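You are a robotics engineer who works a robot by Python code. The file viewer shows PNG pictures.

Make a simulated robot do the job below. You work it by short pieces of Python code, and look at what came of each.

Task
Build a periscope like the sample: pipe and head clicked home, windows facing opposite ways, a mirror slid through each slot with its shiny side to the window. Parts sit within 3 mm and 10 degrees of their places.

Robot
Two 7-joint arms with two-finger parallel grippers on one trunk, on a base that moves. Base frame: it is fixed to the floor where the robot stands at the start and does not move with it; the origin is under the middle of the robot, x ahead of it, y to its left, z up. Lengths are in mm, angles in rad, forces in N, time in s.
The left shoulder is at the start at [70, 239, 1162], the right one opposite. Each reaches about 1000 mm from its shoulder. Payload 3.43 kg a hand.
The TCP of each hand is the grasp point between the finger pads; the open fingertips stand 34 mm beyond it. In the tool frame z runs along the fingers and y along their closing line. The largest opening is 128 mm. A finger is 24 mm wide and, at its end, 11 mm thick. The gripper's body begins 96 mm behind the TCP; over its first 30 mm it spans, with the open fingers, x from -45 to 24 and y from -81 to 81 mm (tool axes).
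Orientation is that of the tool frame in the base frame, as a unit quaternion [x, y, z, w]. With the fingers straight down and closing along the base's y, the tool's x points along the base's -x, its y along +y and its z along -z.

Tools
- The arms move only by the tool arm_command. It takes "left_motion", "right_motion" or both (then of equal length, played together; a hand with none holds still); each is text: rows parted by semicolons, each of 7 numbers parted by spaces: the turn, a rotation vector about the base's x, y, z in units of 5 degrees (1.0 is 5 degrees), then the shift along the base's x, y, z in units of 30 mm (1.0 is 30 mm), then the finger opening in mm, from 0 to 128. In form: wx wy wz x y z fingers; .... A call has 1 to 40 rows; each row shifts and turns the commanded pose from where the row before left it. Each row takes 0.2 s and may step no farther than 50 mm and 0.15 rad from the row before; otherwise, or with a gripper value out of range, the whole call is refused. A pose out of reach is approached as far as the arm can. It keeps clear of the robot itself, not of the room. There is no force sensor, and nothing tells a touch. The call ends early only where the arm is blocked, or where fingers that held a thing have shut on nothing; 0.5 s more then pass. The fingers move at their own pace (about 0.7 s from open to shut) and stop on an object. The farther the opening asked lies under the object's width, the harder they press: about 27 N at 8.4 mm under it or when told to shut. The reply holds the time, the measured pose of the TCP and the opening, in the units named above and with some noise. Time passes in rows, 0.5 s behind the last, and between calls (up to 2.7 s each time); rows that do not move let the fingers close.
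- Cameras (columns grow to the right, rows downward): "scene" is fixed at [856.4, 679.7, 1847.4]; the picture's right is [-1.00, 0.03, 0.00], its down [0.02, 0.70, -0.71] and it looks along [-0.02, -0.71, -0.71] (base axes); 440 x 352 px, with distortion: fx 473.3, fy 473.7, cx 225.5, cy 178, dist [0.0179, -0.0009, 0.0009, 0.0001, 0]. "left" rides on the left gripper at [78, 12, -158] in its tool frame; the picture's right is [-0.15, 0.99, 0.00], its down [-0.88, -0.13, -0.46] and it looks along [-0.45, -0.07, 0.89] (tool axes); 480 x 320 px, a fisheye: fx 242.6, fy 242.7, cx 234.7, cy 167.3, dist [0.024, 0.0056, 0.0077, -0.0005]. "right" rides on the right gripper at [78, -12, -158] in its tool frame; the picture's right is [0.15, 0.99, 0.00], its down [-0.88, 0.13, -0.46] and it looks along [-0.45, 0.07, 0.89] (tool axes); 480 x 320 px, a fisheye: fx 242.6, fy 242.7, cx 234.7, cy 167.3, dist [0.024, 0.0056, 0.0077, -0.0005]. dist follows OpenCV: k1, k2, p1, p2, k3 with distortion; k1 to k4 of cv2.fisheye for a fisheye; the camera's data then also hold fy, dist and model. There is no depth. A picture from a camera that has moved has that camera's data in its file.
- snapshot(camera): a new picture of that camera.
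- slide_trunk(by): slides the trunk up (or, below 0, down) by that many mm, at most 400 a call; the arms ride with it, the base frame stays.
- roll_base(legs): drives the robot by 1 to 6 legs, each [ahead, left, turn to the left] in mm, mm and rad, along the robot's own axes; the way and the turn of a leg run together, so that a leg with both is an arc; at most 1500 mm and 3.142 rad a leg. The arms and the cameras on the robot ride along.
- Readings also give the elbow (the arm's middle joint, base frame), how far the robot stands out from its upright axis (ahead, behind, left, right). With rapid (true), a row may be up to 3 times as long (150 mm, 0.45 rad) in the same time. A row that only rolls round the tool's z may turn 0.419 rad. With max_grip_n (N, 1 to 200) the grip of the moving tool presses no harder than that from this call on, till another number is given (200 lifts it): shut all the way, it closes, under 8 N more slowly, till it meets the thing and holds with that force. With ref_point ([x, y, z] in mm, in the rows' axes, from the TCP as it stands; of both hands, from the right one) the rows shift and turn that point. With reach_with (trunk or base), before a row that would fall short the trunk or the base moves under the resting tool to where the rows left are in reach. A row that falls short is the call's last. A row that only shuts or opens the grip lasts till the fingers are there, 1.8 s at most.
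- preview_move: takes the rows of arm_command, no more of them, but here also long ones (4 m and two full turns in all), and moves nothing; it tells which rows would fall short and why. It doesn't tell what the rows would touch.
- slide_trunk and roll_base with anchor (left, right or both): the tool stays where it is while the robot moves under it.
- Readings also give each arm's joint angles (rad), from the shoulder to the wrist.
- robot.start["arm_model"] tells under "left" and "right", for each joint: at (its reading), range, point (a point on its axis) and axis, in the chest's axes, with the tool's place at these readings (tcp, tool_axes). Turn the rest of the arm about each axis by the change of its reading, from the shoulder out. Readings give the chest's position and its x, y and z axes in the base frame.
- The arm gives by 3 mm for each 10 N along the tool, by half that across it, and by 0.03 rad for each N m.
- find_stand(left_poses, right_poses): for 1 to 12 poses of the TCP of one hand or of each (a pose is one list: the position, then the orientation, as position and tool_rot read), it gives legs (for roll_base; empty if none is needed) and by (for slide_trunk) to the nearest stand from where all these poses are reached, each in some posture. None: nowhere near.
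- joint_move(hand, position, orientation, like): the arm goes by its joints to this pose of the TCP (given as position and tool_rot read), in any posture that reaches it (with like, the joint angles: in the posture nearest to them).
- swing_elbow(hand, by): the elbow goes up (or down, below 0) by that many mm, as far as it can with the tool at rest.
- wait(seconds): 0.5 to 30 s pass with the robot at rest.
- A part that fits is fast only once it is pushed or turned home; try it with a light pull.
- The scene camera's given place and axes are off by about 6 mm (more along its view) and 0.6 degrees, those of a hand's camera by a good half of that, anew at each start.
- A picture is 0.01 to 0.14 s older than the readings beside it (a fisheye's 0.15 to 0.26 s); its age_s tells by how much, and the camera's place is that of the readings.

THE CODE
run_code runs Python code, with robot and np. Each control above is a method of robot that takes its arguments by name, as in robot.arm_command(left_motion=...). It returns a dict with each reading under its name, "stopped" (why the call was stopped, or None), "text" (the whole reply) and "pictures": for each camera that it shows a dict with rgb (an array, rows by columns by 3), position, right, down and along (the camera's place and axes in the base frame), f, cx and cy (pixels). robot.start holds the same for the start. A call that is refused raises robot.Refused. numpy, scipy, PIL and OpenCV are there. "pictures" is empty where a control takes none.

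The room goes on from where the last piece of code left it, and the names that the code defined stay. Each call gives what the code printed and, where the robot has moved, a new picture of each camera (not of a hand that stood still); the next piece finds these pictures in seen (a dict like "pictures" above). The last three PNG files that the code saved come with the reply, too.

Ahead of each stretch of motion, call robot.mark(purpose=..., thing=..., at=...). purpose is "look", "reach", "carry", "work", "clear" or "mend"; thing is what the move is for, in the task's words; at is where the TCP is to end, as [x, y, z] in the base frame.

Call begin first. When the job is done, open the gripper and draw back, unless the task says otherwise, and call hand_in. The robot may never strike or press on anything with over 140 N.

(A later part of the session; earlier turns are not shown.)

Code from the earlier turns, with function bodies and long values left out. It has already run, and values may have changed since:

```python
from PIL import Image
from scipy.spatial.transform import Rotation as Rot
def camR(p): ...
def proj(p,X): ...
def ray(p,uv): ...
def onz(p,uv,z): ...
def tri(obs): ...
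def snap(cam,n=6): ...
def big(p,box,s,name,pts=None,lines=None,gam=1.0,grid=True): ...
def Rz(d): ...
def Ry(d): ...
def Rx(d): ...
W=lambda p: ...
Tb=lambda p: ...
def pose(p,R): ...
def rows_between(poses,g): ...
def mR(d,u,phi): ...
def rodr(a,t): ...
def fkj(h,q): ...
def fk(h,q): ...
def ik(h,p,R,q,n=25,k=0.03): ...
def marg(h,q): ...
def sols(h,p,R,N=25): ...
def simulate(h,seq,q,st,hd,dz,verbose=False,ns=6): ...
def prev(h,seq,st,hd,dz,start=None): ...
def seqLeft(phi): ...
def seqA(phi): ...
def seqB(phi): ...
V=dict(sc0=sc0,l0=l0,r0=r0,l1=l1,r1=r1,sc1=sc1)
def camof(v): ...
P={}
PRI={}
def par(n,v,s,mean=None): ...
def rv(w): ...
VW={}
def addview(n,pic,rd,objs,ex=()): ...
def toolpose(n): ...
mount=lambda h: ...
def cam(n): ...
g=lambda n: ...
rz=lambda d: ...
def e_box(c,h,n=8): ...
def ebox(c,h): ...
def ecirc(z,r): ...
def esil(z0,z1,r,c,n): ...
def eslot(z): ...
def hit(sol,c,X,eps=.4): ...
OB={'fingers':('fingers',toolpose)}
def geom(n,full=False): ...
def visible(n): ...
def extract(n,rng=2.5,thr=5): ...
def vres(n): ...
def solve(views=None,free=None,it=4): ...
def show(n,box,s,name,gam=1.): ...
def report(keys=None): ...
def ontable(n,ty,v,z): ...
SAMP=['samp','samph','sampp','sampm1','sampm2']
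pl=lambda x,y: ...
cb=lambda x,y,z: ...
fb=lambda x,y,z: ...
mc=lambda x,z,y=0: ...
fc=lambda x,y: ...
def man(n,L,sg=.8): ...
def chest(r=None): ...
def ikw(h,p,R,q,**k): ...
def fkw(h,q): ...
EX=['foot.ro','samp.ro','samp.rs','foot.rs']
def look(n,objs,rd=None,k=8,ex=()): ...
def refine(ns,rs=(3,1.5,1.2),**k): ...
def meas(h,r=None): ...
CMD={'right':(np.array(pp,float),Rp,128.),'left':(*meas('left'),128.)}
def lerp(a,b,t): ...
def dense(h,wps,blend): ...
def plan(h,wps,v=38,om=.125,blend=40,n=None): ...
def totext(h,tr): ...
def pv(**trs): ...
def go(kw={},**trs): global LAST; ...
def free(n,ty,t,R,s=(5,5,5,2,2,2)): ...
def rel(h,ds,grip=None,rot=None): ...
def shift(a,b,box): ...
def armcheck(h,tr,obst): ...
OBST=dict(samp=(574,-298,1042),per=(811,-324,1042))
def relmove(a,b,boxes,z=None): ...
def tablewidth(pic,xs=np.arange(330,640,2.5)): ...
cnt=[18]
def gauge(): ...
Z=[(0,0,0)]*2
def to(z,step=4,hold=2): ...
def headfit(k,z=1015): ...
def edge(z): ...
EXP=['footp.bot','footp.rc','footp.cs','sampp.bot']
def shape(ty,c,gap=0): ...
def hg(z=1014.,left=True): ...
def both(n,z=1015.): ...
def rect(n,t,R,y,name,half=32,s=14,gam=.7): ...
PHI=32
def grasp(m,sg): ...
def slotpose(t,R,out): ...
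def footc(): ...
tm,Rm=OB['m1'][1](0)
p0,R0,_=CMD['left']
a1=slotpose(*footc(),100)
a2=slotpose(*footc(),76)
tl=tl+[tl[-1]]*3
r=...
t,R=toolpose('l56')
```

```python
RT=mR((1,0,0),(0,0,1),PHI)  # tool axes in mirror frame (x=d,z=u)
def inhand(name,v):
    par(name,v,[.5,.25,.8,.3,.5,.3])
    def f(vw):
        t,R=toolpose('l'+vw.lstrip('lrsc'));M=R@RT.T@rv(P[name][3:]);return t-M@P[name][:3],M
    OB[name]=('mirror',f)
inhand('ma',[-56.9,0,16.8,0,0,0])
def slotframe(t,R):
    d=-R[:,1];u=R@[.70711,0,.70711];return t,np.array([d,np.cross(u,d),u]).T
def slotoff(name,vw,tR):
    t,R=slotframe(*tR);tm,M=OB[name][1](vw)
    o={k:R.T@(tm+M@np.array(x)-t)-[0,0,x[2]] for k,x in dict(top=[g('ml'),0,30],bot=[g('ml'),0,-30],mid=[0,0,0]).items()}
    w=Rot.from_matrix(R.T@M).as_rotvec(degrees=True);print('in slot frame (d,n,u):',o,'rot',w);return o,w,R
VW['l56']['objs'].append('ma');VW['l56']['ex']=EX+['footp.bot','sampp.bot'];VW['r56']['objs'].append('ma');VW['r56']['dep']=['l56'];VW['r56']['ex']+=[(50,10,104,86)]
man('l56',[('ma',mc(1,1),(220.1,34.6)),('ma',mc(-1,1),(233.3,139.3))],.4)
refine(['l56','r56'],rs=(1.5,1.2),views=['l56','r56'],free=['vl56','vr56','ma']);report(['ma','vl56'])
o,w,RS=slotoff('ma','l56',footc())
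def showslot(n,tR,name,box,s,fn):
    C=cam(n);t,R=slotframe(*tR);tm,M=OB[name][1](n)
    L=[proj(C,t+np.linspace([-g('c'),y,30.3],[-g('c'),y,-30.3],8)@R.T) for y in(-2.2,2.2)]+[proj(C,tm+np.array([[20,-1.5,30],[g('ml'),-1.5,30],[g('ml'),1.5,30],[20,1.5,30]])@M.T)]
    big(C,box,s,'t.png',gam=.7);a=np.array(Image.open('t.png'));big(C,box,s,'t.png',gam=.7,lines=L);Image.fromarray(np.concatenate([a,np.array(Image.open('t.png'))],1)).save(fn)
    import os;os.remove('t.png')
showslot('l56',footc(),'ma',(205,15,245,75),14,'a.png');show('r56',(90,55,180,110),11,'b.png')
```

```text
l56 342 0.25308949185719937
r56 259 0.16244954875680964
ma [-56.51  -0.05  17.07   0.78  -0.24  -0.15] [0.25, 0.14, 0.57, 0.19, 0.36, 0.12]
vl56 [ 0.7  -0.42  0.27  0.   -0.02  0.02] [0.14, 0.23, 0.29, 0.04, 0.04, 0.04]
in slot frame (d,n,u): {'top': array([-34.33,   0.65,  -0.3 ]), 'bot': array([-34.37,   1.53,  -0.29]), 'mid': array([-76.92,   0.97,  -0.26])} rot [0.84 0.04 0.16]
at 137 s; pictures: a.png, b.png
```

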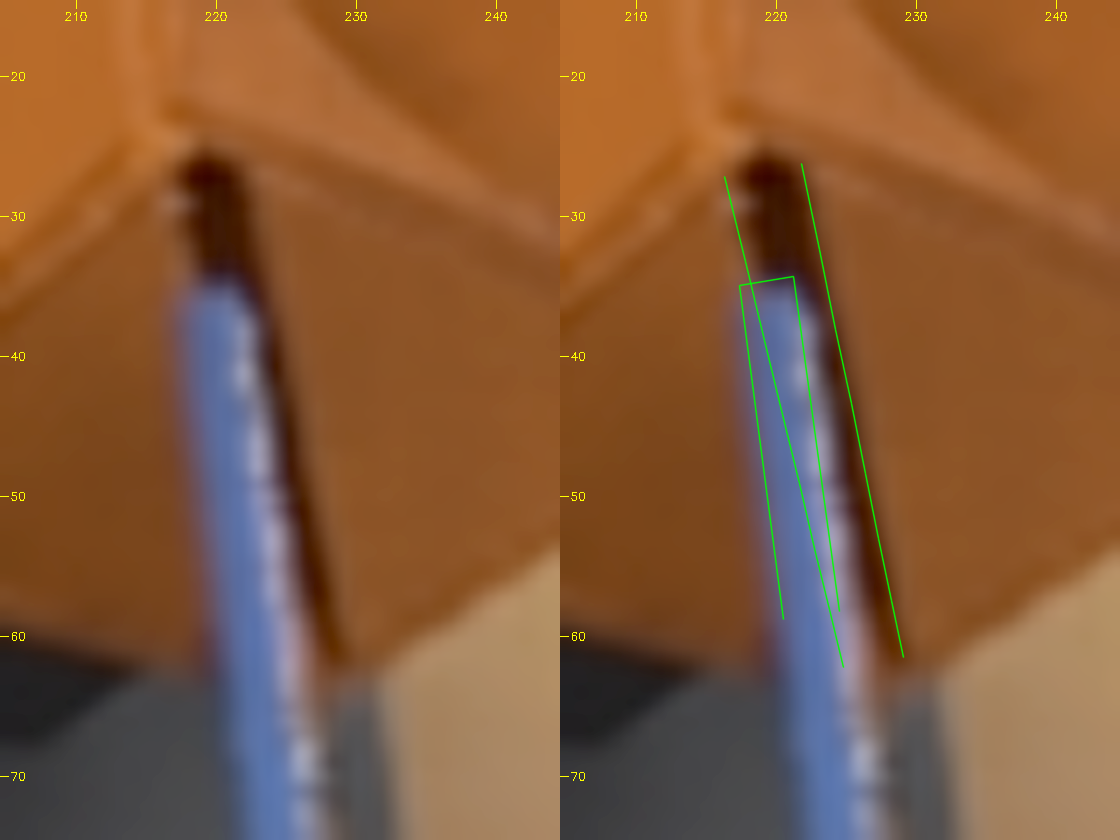

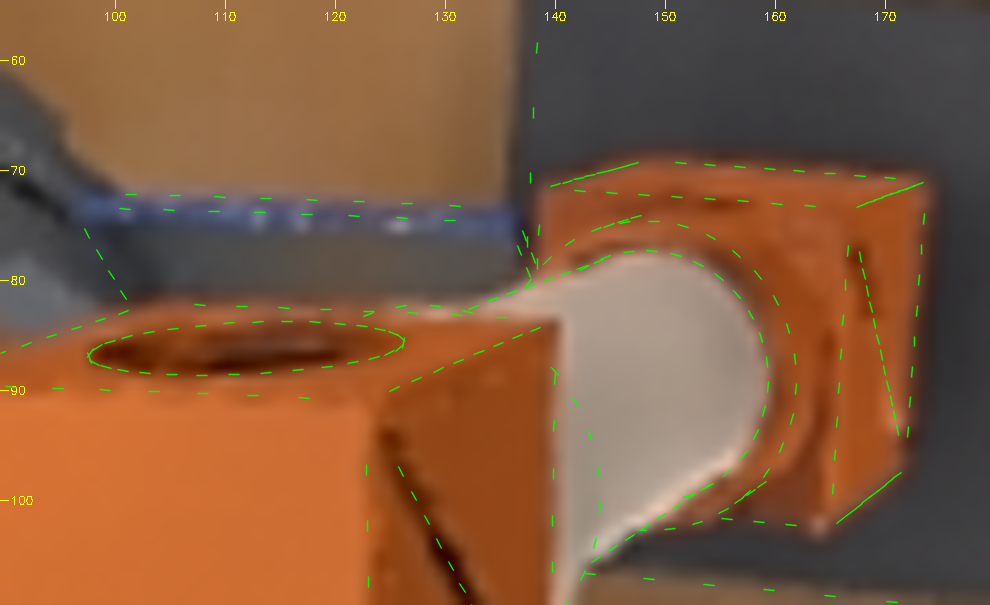

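```python
par('ma',[-56.5,0.1,17.1,0,-.2,-.15],[.3,.2,.5,.05,.3,.15])
def S3(*ds): return [RS@np.array(d,float) for d in ds]
def prof(pic,rows,x0=208,x1=234,kind='dark'):
    o=[]
    for y in rows:
        a=pic['rgb'][y,x0:x1].astype(float)
        if kind=='dark': c=a[:,0];w=np.clip((.85*min(c[:4].mean(),c[-6:].mean())-c)/30,0,1)
        else: w=np.clip((a[:,2]-45)/50,0,1)
        o.append(w@np.arange(x0,x1)/max(w.sum(),1e-6))
    return np.array(o)
def mlook(name,tR,objs,extra=()):
    n=cnt[0];cnt[0]+=1;a,b='l%d'%n,'r%d'%n
    look(a,objs+SAMP,ex=['footp.bot','footp.rc','sampp.bot',(212,22,240,145)],k=10);look(b,['foot','footp','hf'],ex=EXP+list(extra))
    refine([a,b],rs=(3,1.5,1.2),views=[a,b],free=['v'+a,'v'+b])
    o=slotoff(name,a,tR);showslot(a,tR,name,(200,15,245,85),12,'a.png');return a,b,o
cnt[0]=57
r=go(left=rel('left',S3((3,-.7,.6),(2,0,0),(1.2,0,0))+Z+[(0,0,0)]))
a,b,o=mlook('ma',footc(),['foot','footp'])
print(prof(V['l56'],range(27,34)),prof(V['l56'],range(37,44),kind='m'));print(prof(V[a],range(30,35)),prof(V[a],range(37,44),kind='m'))
```

```text
[] t 138.1
left cmd [ 842.84 -200.02  839.78] meas [ 844.6 -201.   838.7] err [ 1.76 -0.98 -1.08] rot [ 0.39 -0.07  0.02] gap 2.0 q [ 1.31  0.26 -1.54  0.91 -0.85  1.61 -0.75] trunk [-642.0, 298.0]
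l57 311 0.23153180657914307
r57 261 0.1754089980159843
in slot frame (d,n,u): {'top': array([-27.09,   0.66,   0.29]), 'bot': array([-27.14,   0.74,   0.29]), 'mid': array([-69.68,   0.59,   0.32])} rot [0.07 0.04 0.15]
[219.67 219.96 220.27 220.15 220.27 220.55 220.81] [219.98 220.11 220.17 220.2  220.37 220.5  220.67]
[  0.   218.14 219.04 220.26 220.27] [220.04 220.29 220.33 220.36 220.35 220.63 220.73]
at 138 s; pictures: scene, left, a.png
```

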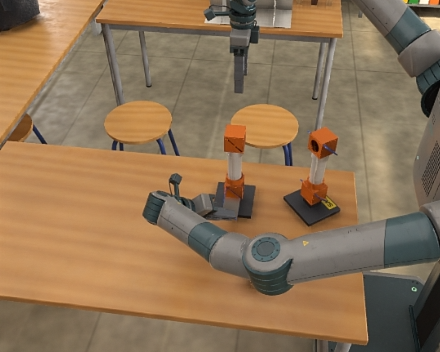

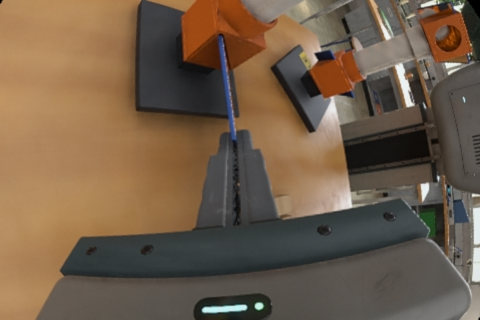

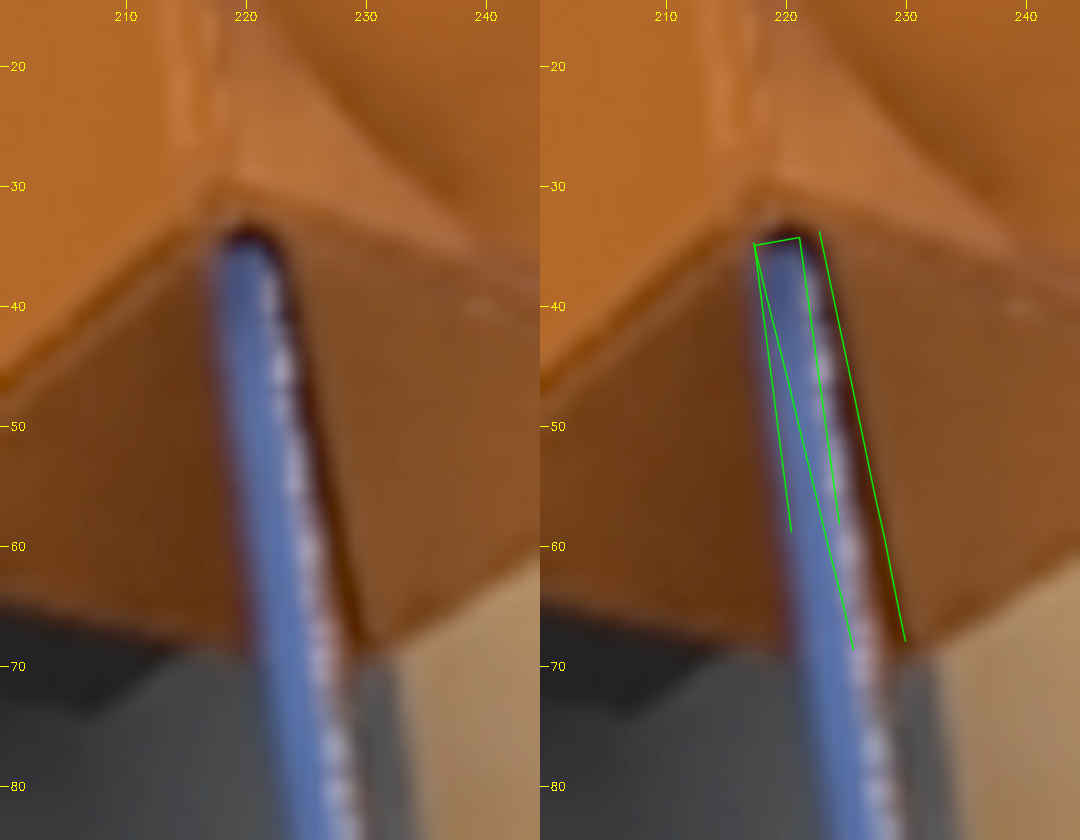

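```python
robot.mark(purpose='work',thing='mirror',at=list(map(float,slotpose(*footc(),0)[0])))
r=go(left=rel('left',S3((0,-.55,0),(1,0,0),(1,0,0),(1,0,0))+Z+[(0,0,0)]))
a,b,o=mlook('ma',footc(),['foot','footp'])
def footmoved(b): print('foot',shift(V['r40'],V[b],(170,48,202,116))-shift(V['r40'],V[b],(186,160,208,200)),'head',shift(V['r54'],V[b],(90,95,130,145))-shift(V['r54'],V[b],(170,48,202,116)))
footmoved(b);print(shift(V['l56'],V[a],(222,128,246,150)))
```

```text
[] t 139.6
left cmd [ 841.94 -202.91  840.17] meas [ 842.9 -204.3  840.5] err [ 0.96 -1.39  0.33] rot [-0.09 -0.03 -0.05] gap 2.0 q [ 1.31  0.25 -1.54  0.91 -0.85  1.61 -0.75] trunk [-642.0, 298.0]
l58 320 0.26849624812625594
r58 260 0.1376664021486642
in slot frame (d,n,u): {'top': array([-24.31,  -0.63,   0.58]), 'bot': array([-24.23,  -0.56,   0.58]), 'mid': array([-66.84,  -0.58,   0.52])} rot [ 0.06 -0.08 -0.01]
foot [ 0.14 -0.11] head [0.13 0.12]
[-0.04  0.04]
at 140 s; pictures: scene, left, a.png
```

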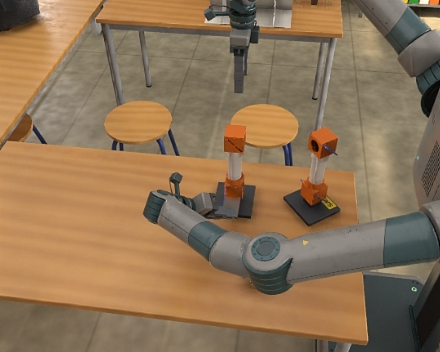

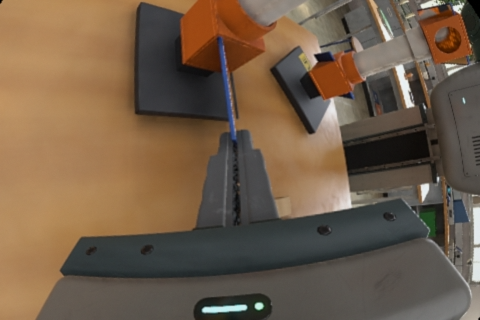

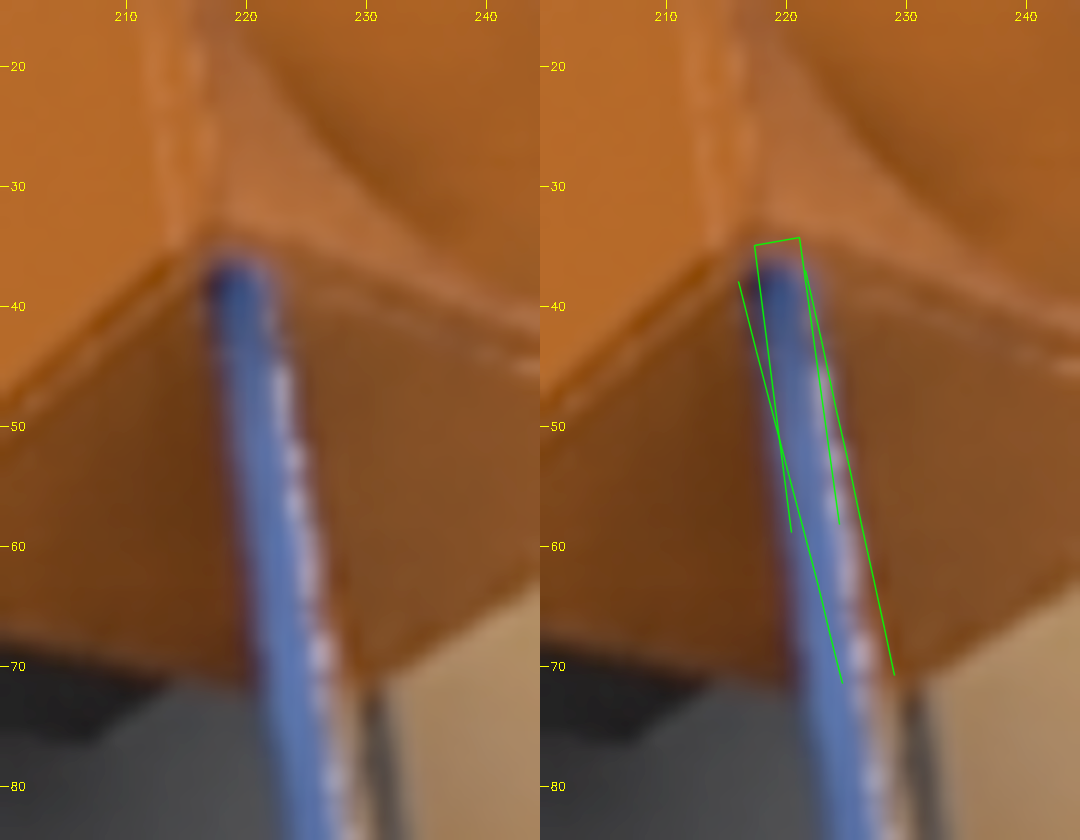

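```python
r=go(left=rel('left',S3((2,.4,-.4),(5,0,0),(8,0,0),(9,0,0),(9,0,0),(7,0,0),(3.5,0,0),(1.5,0,0))+Z+[(0,0,0)]))
a,b,o=mlook('ma',footc(),['foot','footp'],[(60,20,140,84)]);footmoved(b);print(shift(V['l56'],V[a],(222,128,246,150)))
show(a,(160,10,300,160),6,'a.png',.7)
```

```text
[] t 141.9
left cmd [ 834.26 -247.25  839.61] meas [ 836.6 -248.5  840.4] err [ 2.34 -1.25  0.79] rot [-0.09 -0.03 -0.05] gap 2.0 q [ 1.31  0.16 -1.53  0.84 -0.86  1.6  -0.74] trunk [-642.0, 298.0]
l59 327 0.27446542167742066
r59 229 0.15181250624997403
in slot frame (d,n,u): {'top': array([20.43,  0.17,  0.72]), 'bot': array([20.52,  0.19,  0.72]), 'mid': array([-22.09,   0.34,   0.66])} rot [ 0.02 -0.09 -0.22]
foot [ 0.03 -0.22] head [-0.29  0.24]
[ 0.03 -0.15]
at 142 s; pictures: scene, left, a.png
```

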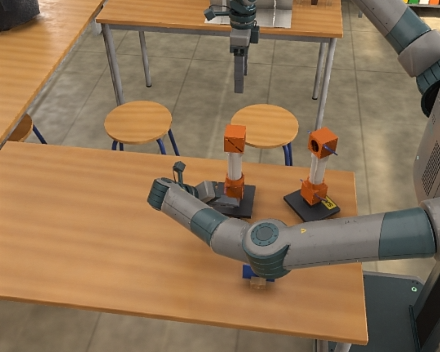

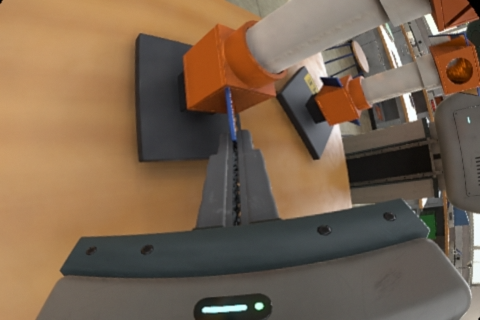

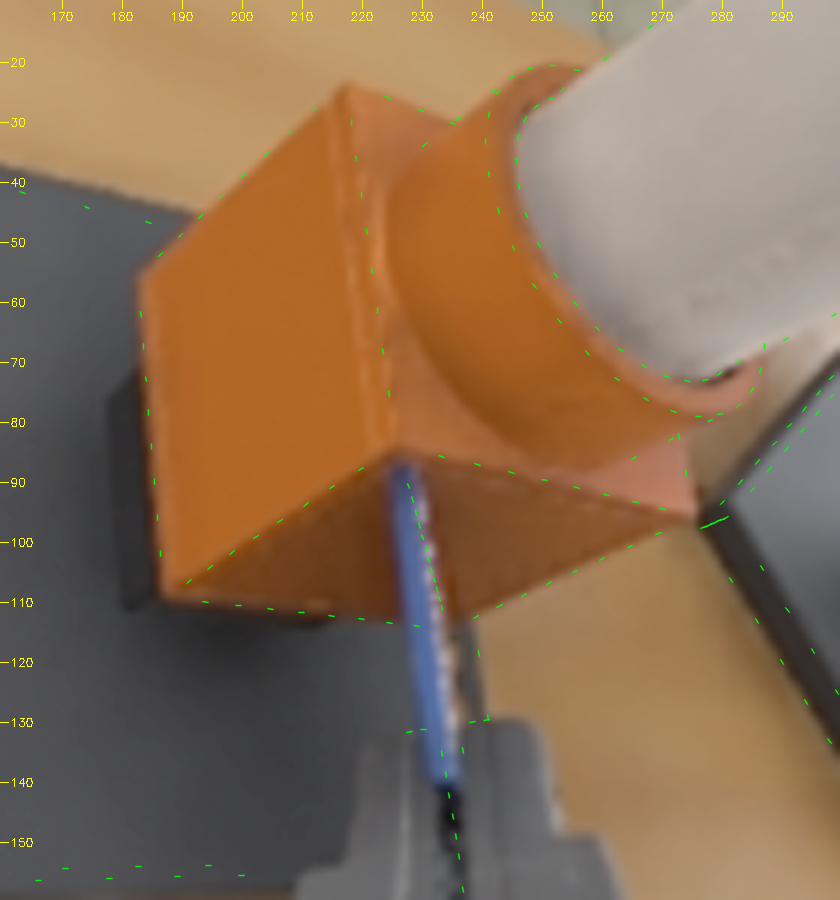

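```python
r=go(left=rel('left',S3((1,-.2,-.6),(1.5,0,0),(1.5,0,0),(1,0,0))+Z+[(0,0,0)]))
a,b,o=mlook('ma',footc(),['foot','footp'],[(60,20,140,84)]);footmoved(b);sh=shift(V['l56'],V[a],(222,128,246,150));print(sh)
if o[0]['top'][0]>24.6 and np.abs(sh).max()<.5:
    rem=-o[0]['mid'][0]-.3
    r=go(left=rel('left',S3(*[(rem*f,0,0) for f in(.15,.3,.3,.17,.08)])+Z+[(0,0,0)]))
    a,b,o=mlook('ma',footc(),['foot','footp'],[(60,20,145,84)]);footmoved(b)
big(V[a],(160,10,300,160),6,'a.png',gam=.7);big(V[b],(110,45,205,120),10,'b.png',gam=.8)
```

```text
[] t 143.4
left cmd [ 832.85 -252.08  839.32] meas [ 833.6 -253.   839.7] err [ 0.75 -0.92  0.38] rot [-0.11 -0.12  0.07] gap 2.0 q [ 1.31  0.16 -1.53  0.85 -0.86  1.59 -0.73] trunk [-642.0, 298.0]
l60 316 0.2666217213848444
r60 229 0.1437689341784673
in slot frame (d,n,u): {'top': array([25.15, -0.35,  0.23]), 'bot': array([25.33, -0.27,  0.23]), 'mid': array([-17.33,  -0.18,   0.11])} rot [ 0.08 -0.17 -0.17]
foot [ 0.05 -0.25] head [-0.33  0.29]
[ 0.07 -0.25]
[] t 145.1
left cmd [ 829.95 -268.86  839.32] meas [ 831.4 -269.6  839.1] err [ 1.45 -0.74 -0.22] rot [-0.02  0.05 -0.1 ] gap 2.0 q [ 1.31  0.12 -1.53  0.81 -0.86  1.59 -0.73] trunk [-642.0, 298.0]
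l61 294 0.2786611355327905
r61 220 0.17403679332831504
in slot frame (d,n,u): {'top': array([41.99, -0.42,  0.06]), 'bot': array([42.14, -0.47,  0.06]), 'mid': array([-0.5 , -0.24, -0.04])} rot [-0.04 -0.14 -0.28]
foot [-0.02 -0.29] head [-0.11  0.28]
at 145 s; pictures: scene, left, a.png, b.png
```

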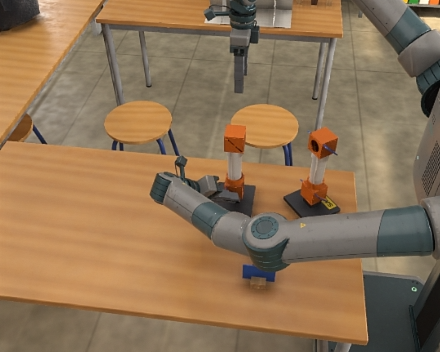

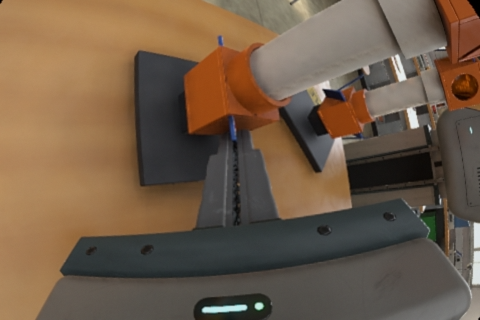

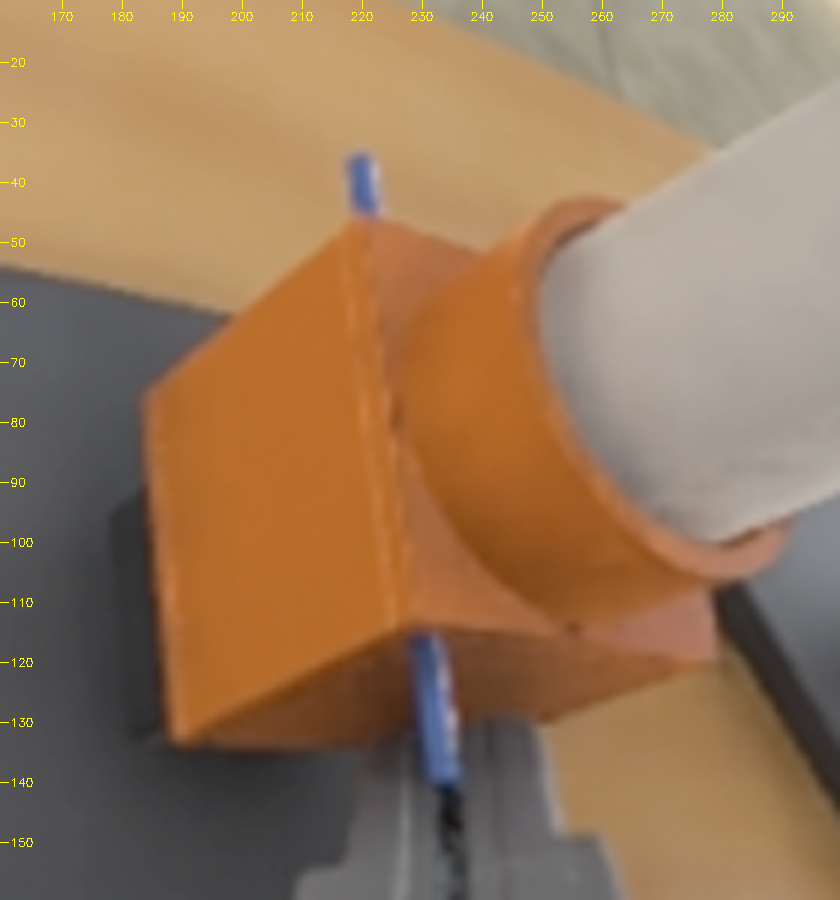

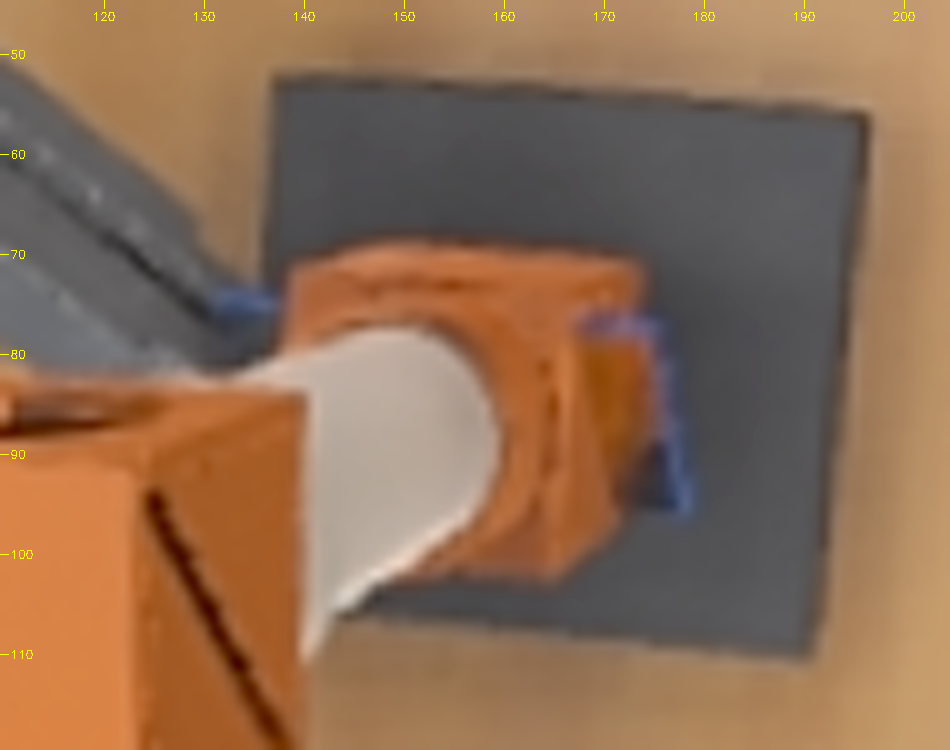

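```python
g2,G2,d2=grasp('m2',-1);g2=g2-[1.0,0,1.0]
p0,R0,_=CMD['left'];back=p0-RS[:,0]*45+[0,0,8]
opn=rel('left',[(0,0,0)],grip=22);sv=CMD['left'];CMD['left']=opn[-1]
tl=plan('left',[(back,R0,26),(g2-d2*14+[0,0,85],G2,30),(g2,G2,30)],blend=[20,32],v=28);tl=tl+[tl[-1]]*3
armcheck('left',tl,OBST);CMD['left']=sv
t=robot.preview_move(left_motion=totext('left',opn+tl))['text'];print(t,len(tl))
if 'short' not in t:
    robot.mark(purpose='clear',thing='mirror',at=list(map(float,back)))
    r=go(left=opn)
    robot.mark(purpose='reach',thing='second mirror',at=list(map(float,g2)))
    r=go(left=tl)
    look('l62',['m2','rack','foot','footp']+SAMP,ex=EXP,k=10);VW['l62']['objs'].remove('rack')
    refine(['l62'],rs=(3,1.5,1.2),views=['l62'],free=['vl62'])
    t,R=toolpose('l62');tm,Rm=OB['m2'][1](0);print('tcp in mirror',Rm.T@(t-tm),'corner',Rm.T@(t+R@[12,0,34]-tm),Rot.from_matrix(R@G2.T).as_rotvec(degrees=True))
    print(proj(cam('l62'),[tm+Rm@np.array(f()) for f in(mc(-1,1),mc(1,1),mc(1,-1))]))
    big(V['l62'],(190,25,280,165),8,'b.png',gam=.8)
```

```text
{'samp': 382, 'per': 243} [ 1.31  0.47 -1.53  1.35 -1.35  1.8  -2.24] [ 742.  211. 1061.] 0.0
every row is in reach 23
[] t 145.8
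left cmd [ 829.95 -268.86  839.32] meas [ 831.5 -269.   838.9] err [ 1.55 -0.14 -0.42] rot [-0.01  0.1  -0.03] gap 22.1 q [ 1.3   0.12 -1.53  0.81 -0.86  1.59 -0.73] trunk [-642.0, 298.0]
[] t 150.4
left cmd [813.91 -40.28 812.42] meas [815.5 -39.9 812. ] err [ 1.59  0.38 -0.42] rot [-0.15  0.15  0.  ] gap 28.2 q [ 1.39  0.48 -1.66  1.37 -1.26  1.72 -2.26] trunk [-642.0, 298.0]
l62 150 0.3283621641366692
tcp in mirror [57.42  1.3  15.67] corner [29.19  1.14 -6.75] [-0.14  0.12  0.18]
[[217.27  33.58]
 [230.84 137.48]
 [236.77 150.02]]
at 150 s; pictures: scene, left, b.png
```

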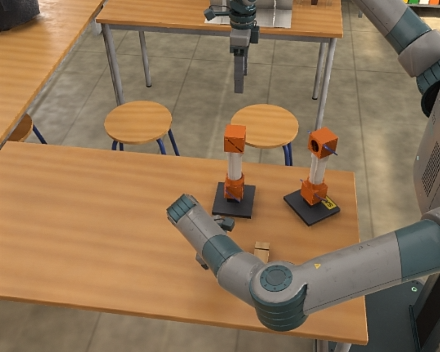

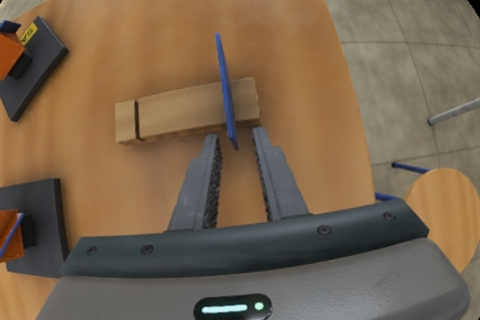

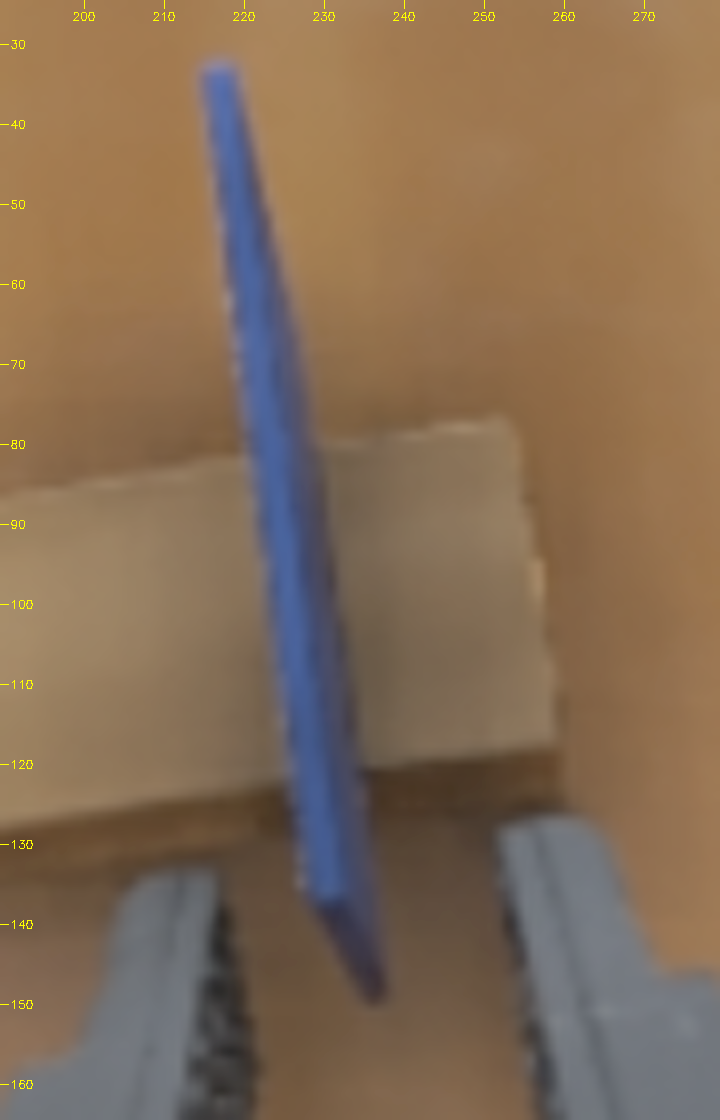

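```python
r=go(left=rel('left',[Rm@[-.5,-1.6,.8],(0,0,0),(0,0,0)],grip=[16,0,0]))
p0,R0,_=CMD['left'];HF=lambda:OB['hf'][1](0)
a1=slotpose(*HF(),105);a2=slotpose(*HF(),77)
tl=plan('left',[(p0+[0,0,50],R0,0),(a1[0],a1[1],0),(a2[0]-[1.4,0,0],a2[1],0)],blend=[20,18],v=27,om=.11)
tl=tl+[tl[-1]]*3;armcheck('left',tl,OBST)
t=robot.preview_move(left_motion=totext('left',tl))['text'];print(t,len(tl),[np.round(a[0]-p0,1) for a in tl[:4]])
pv(left=tl+[(*slotpose(*HF(),x),0) for x in(40,0)])
if 'short' not in t and 1.2<r['left_finger_gap']<4.5:
    robot.mark(purpose='carry',thing='second mirror',at=list(map(float,slotpose(*HF(),0)[0])))
    r=go(left=tl)
```

```text
[] t 151.3
left cmd [813.15 -41.77 813.23] meas [814.  -40.9 812.3] err [ 0.85  0.87 -0.93] rot [-0.01  0.13  0.08] gap 2.2 q [ 1.39  0.48 -1.66  1.37 -1.26  1.72 -2.26] trunk [-642.0, 298.0]
{'samp': 432, 'per': 290} [ 1.63  0.33 -1.68  1.07 -0.56  1.63 -0.6 ] [ 765.  149. 1182.] 0.0
every row is in reach 24 [array([0. , 0. , 8.7]), array([-0.,  0., 26.]), array([ 1.1, -3.8, 51.1]), array([  3.3, -11.3,  64.8])]
every row is in reach
[] t 156.1
left cmd [ 842.48 -192.2  1024.06] meas [ 845.8 -189.9 1025.4] err [3.32 2.3  1.34] rot [-0.18 -0.1  -0.21] gap 2.2 q [ 1.64  0.34 -1.7   1.09 -0.55  1.62 -0.62] trunk [-642.0, 298.0]
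at 156 s; pictures: scene, left
```

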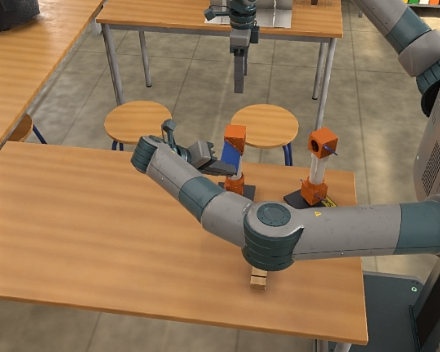

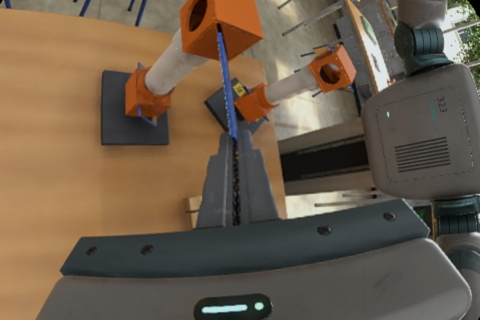

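```python
inhand('mb',[-56.8,0,16.3,0,0,0]);PRI['mb'][1][3]=.08
look('l63',['foot','footp','hf','mb']+SAMP,ex=['footp.bot','footp.rc','sampp.bot'],k=12);look('r63',['foot','footp','hf','mb'],ex=EXP+[(165,72,182,100),(128,70,140,85),(0,0,22,200)])
VW['r63']['dep']=['l63'];PRI['vl63'][1][:3]=1.5
refine(['l63','r63'],rs=(3,1.5,1.2),views=['l63','r63'],free=['vl63','vr63','mb']);report(['mb','vl63','vr63'])
o,w,RS=slotoff('mb','l63',HF());footmoved('r63')
showslot('l63',HF(),'mb',(200,12,245,80),12,'a.png');show('r63',(0,60,150,160),7,'b.png');show('l63',(170,0,280,150),7,'c.png',gam=.7)
print(prof(V['l63'],range(25,33)),prof(V['l63'],range(36,43),kind='m'))
```

```text
l63 448 0.1716652769291473
r63 242 0.15897664891212054
mb [-57.19  -0.08  15.96   0.    -0.11  -0.08] [0.43, 0.16, 0.53, 0.07, 0.4, 0.13]
vl63 [-0.14 -0.85 -1.44 -0.02  0.03 -0.05] [0.15, 0.23, 0.2, 0.04, 0.03, 0.03]
vr63 [ 0.21 -0.65 -0.32  0.07  0.03  0.  ] [0.28, 0.39, 0.42, 0.06, 0.04, 0.07]
in slot frame (d,n,u): {'top': array([-36.89,   0.28,   0.86]), 'bot': array([-36.84,   0.42,   0.86]), 'mid': array([-79.43,   0.59,   0.83])} rot [ 0.13 -0.04 -0.33]
foot [-0.07 -0.26] head [0.   0.42]
[218.36 218.61 218.82 219.08 219.3  219.55 219.8  220.04] [219.11 219.34 219.5  219.47 219.5  219.66 220.12]
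at 156 s; pictures: a.png, b.png, c.png
```

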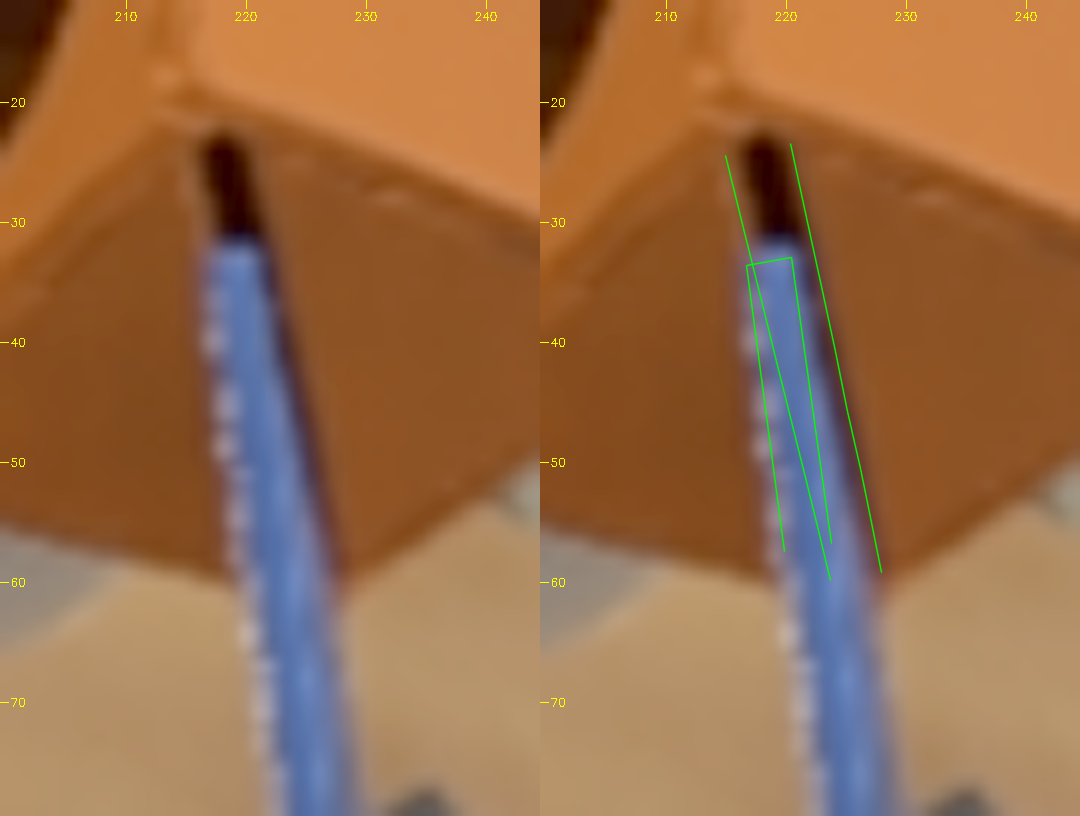

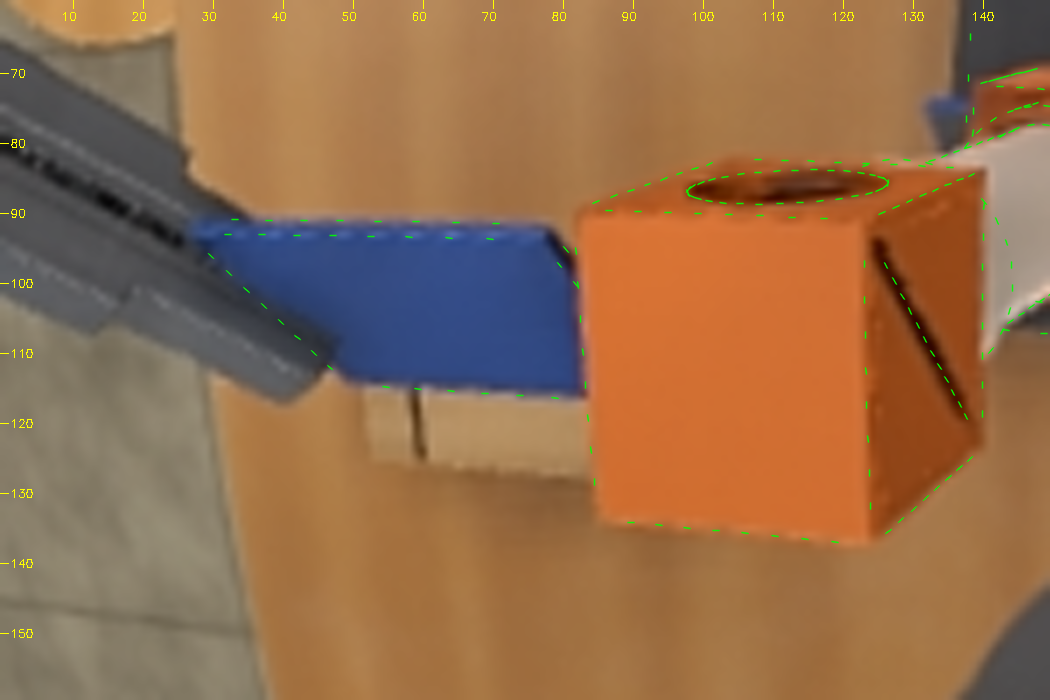

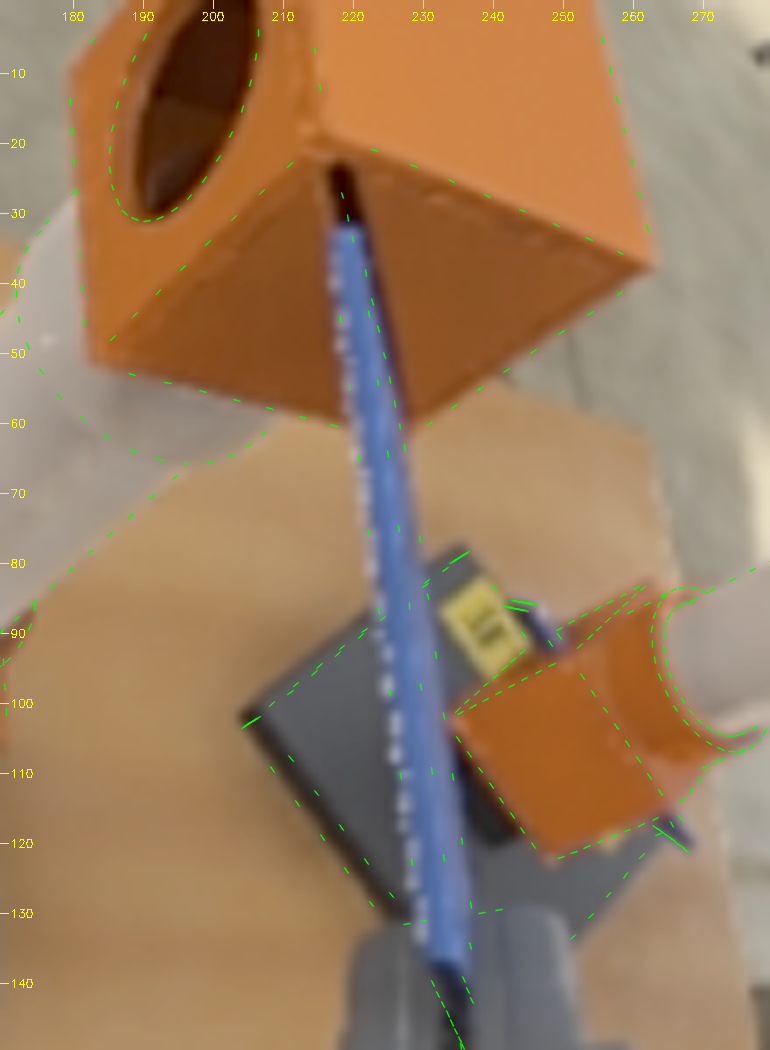

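```python
man('l63',[('mb',mc(1,1),(218.8,31.7)),('mb',mc(-1,1),(232.8,137.0))],.4);PRI['mb'][1][0]=1
refine(['l63','r63'],rs=(1.5,1.2),views=['l63','r63'],free=['vl63','vr63','mb']);report(['mb'])
o,w,RS=slotoff('mb','l63',HF())
e=(o['top']+o['bot'])/2;adv=-28.3-e[0];yaw=-w[2]*.8
dn=-e[1]-100*np.radians(yaw)
r=go(left=rel('left',S3((adv*.5,dn,-e[2]),(adv*.3,0,0),(adv*.2,0,0))+Z+[(0,0,0)],rot=RS[:,2]*yaw))
cnt[0]=64
XR=[(165,72,182,100),(128,70,140,85),(0,88,88,118)]
a,b,o=mlook('mb',HF(),['foot','footp','hf'],XR);footmoved(b)
```

```text
l63 456 0.1731081760194242
r63 245 0.16613644170033506
mb [-57.89   0.01  15.83   0.01  -0.49  -0.09] [0.26, 0.14, 0.51, 0.07, 0.35, 0.11]
in slot frame (d,n,u): {'top': array([-36.27,   0.15,   1.62]), 'bot': array([-35.83,   0.3 ,   1.63]), 'mid': array([-78.61,   0.47,   1.31])} rot [ 0.15 -0.42 -0.33]
[] t 157.4
left cmd [ 839.61 -199.58 1023.39] meas [ 841.3 -198.9 1023. ] err [ 1.69  0.68 -0.39] rot [-0.36 -0.07 -0.4 ] gap 2.2 q [ 1.64  0.33 -1.7   1.09 -0.55  1.61 -0.61] trunk [-642.0, 298.0]
l64 409 0.16694800938783638
r64 217 0.15351777813570025
in slot frame (d,n,u): {'top': array([-27.48,   0.2 ,   0.31]), 'bot': array([-27.03,   0.37,   0.31]), 'mid': array([-69.82,   0.53,  -0.  ])} rot [ 0.16 -0.42 -0.34]
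foot [-0.08 -0.26] head [0.01 0.33]
at 157 s; pictures: scene, left, a.png
```

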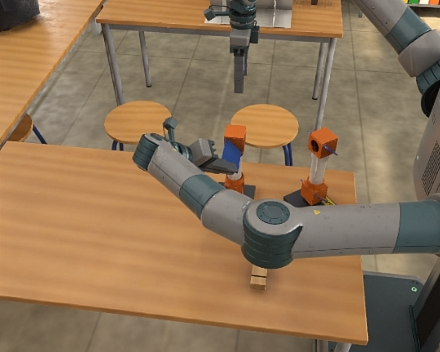

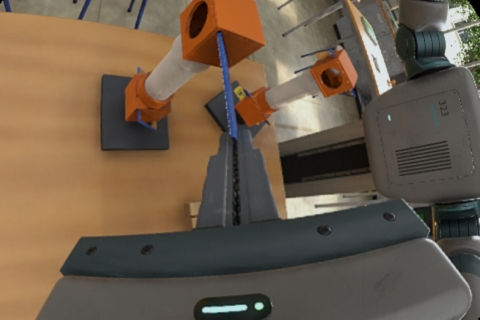

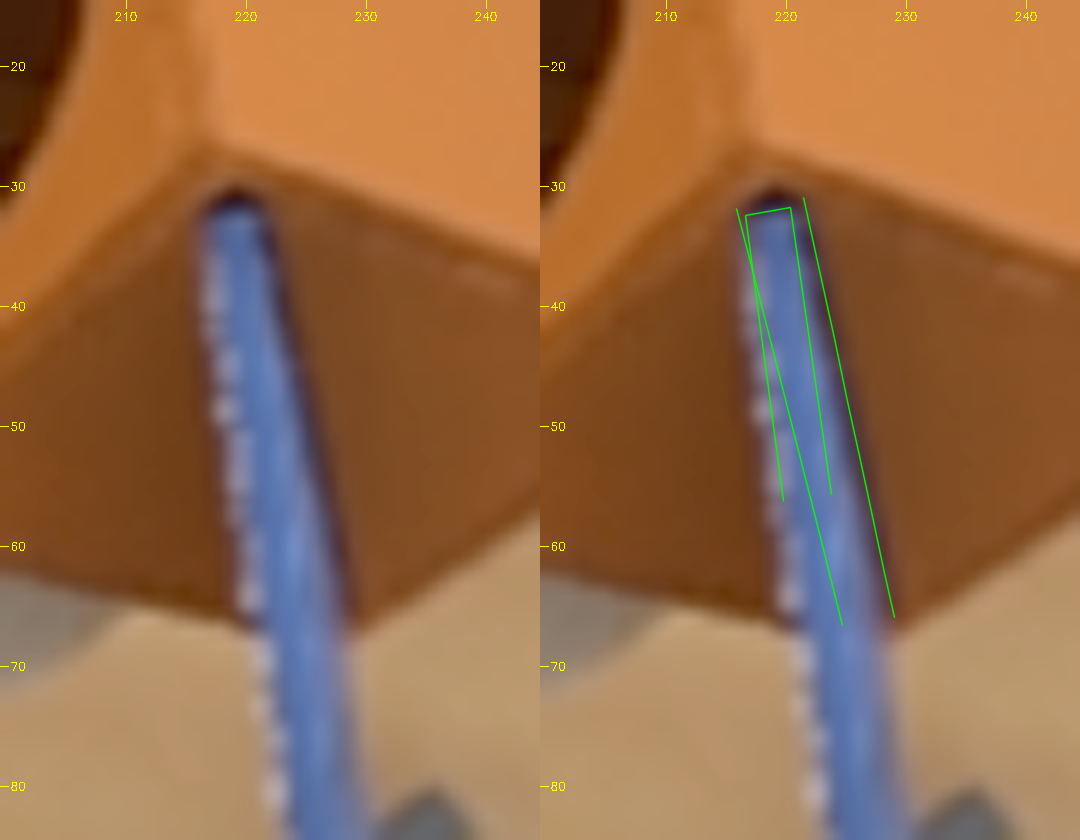

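```python
robot.mark(purpose='work',thing='second mirror',at=list(map(float,slotpose(*HF(),0)[0])))
r=go(left=rel('left',S3((.8,-.15,0),(1,0,0),(.8,0,0))+Z+[(0,0,0)]))
a,b,o=mlook('mb',HF(),['foot','footp','hf'],XR);footmoved(b);sh=shift(V['l63'],V[a],(222,131,246,150));print(sh)
hs_=shift(V['r64'],V[b],(90,95,130,145));print(hs_)
if o[0]['top'][0]>-25.6 and np.abs(sh).max()<.5 and np.abs(hs_).max()<.6:
    r=go(left=rel('left',S3((2,0,0),(5,0,0),(8,0,0),(9,0,0),(9,0,0),(7,0,0),(3.5,0,0),(1.5,0,0))+Z+[(0,0,0)]))
    a,b,o=mlook('mb',HF(),['foot','footp','hf'],XR);footmoved(b);print(shift(V['l63'],V[a],(222,131,246,150)))
    show(a,(160,10,300,160),6,'a.png',.7)
```

```text
[] t 158.7
left cmd [ 839.09 -202.13 1023.5 ] meas [ 841.4 -202.1 1024.1] err [2.31 0.03 0.6 ] rot [-0.41 -0.06 -0.47] gap 2.2 q [ 1.64  0.32 -1.7   1.08 -0.55  1.61 -0.61] trunk [-642.0, 298.0]
l65 398 0.17858904876430007
r65 216 0.15136709202671997
in slot frame (d,n,u): {'top': array([-24.68,   0.14,   0.42]), 'bot': array([-24.27,   0.27,   0.42]), 'mid': array([-67.04,   0.46,   0.13])} rot [ 0.13 -0.39 -0.35]
foot [-0.08 -0.21] head [0.05 0.29]
[-0.08  0.23]
[ 0.03 -0.01]
[] t 161.0
left cmd [ 831.82 -246.54 1023.49] meas [ 833.3 -246.  1022.7] err [ 1.48  0.54 -0.79] rot [ 0.1  -0.04  0.03] gap 2.2 q [ 1.63  0.24 -1.69  1.05 -0.55  1.58 -0.56] trunk [-642.0, 298.0]
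l66 379 0.1760510083186724
r66 216 0.1563387909156818
in slot frame (d,n,u): {'top': array([20.37,  0.36, -0.61]), 'bot': array([20.82,  0.19, -0.61]), 'mid': array([-21.97,   0.09,  -0.93])} rot [-0.17 -0.43  0.24]
foot [-0.05 -0.23] head [-0.17  0.41]
[-0.05 -0.02]
at 161 s; pictures: scene, left, a.png
```

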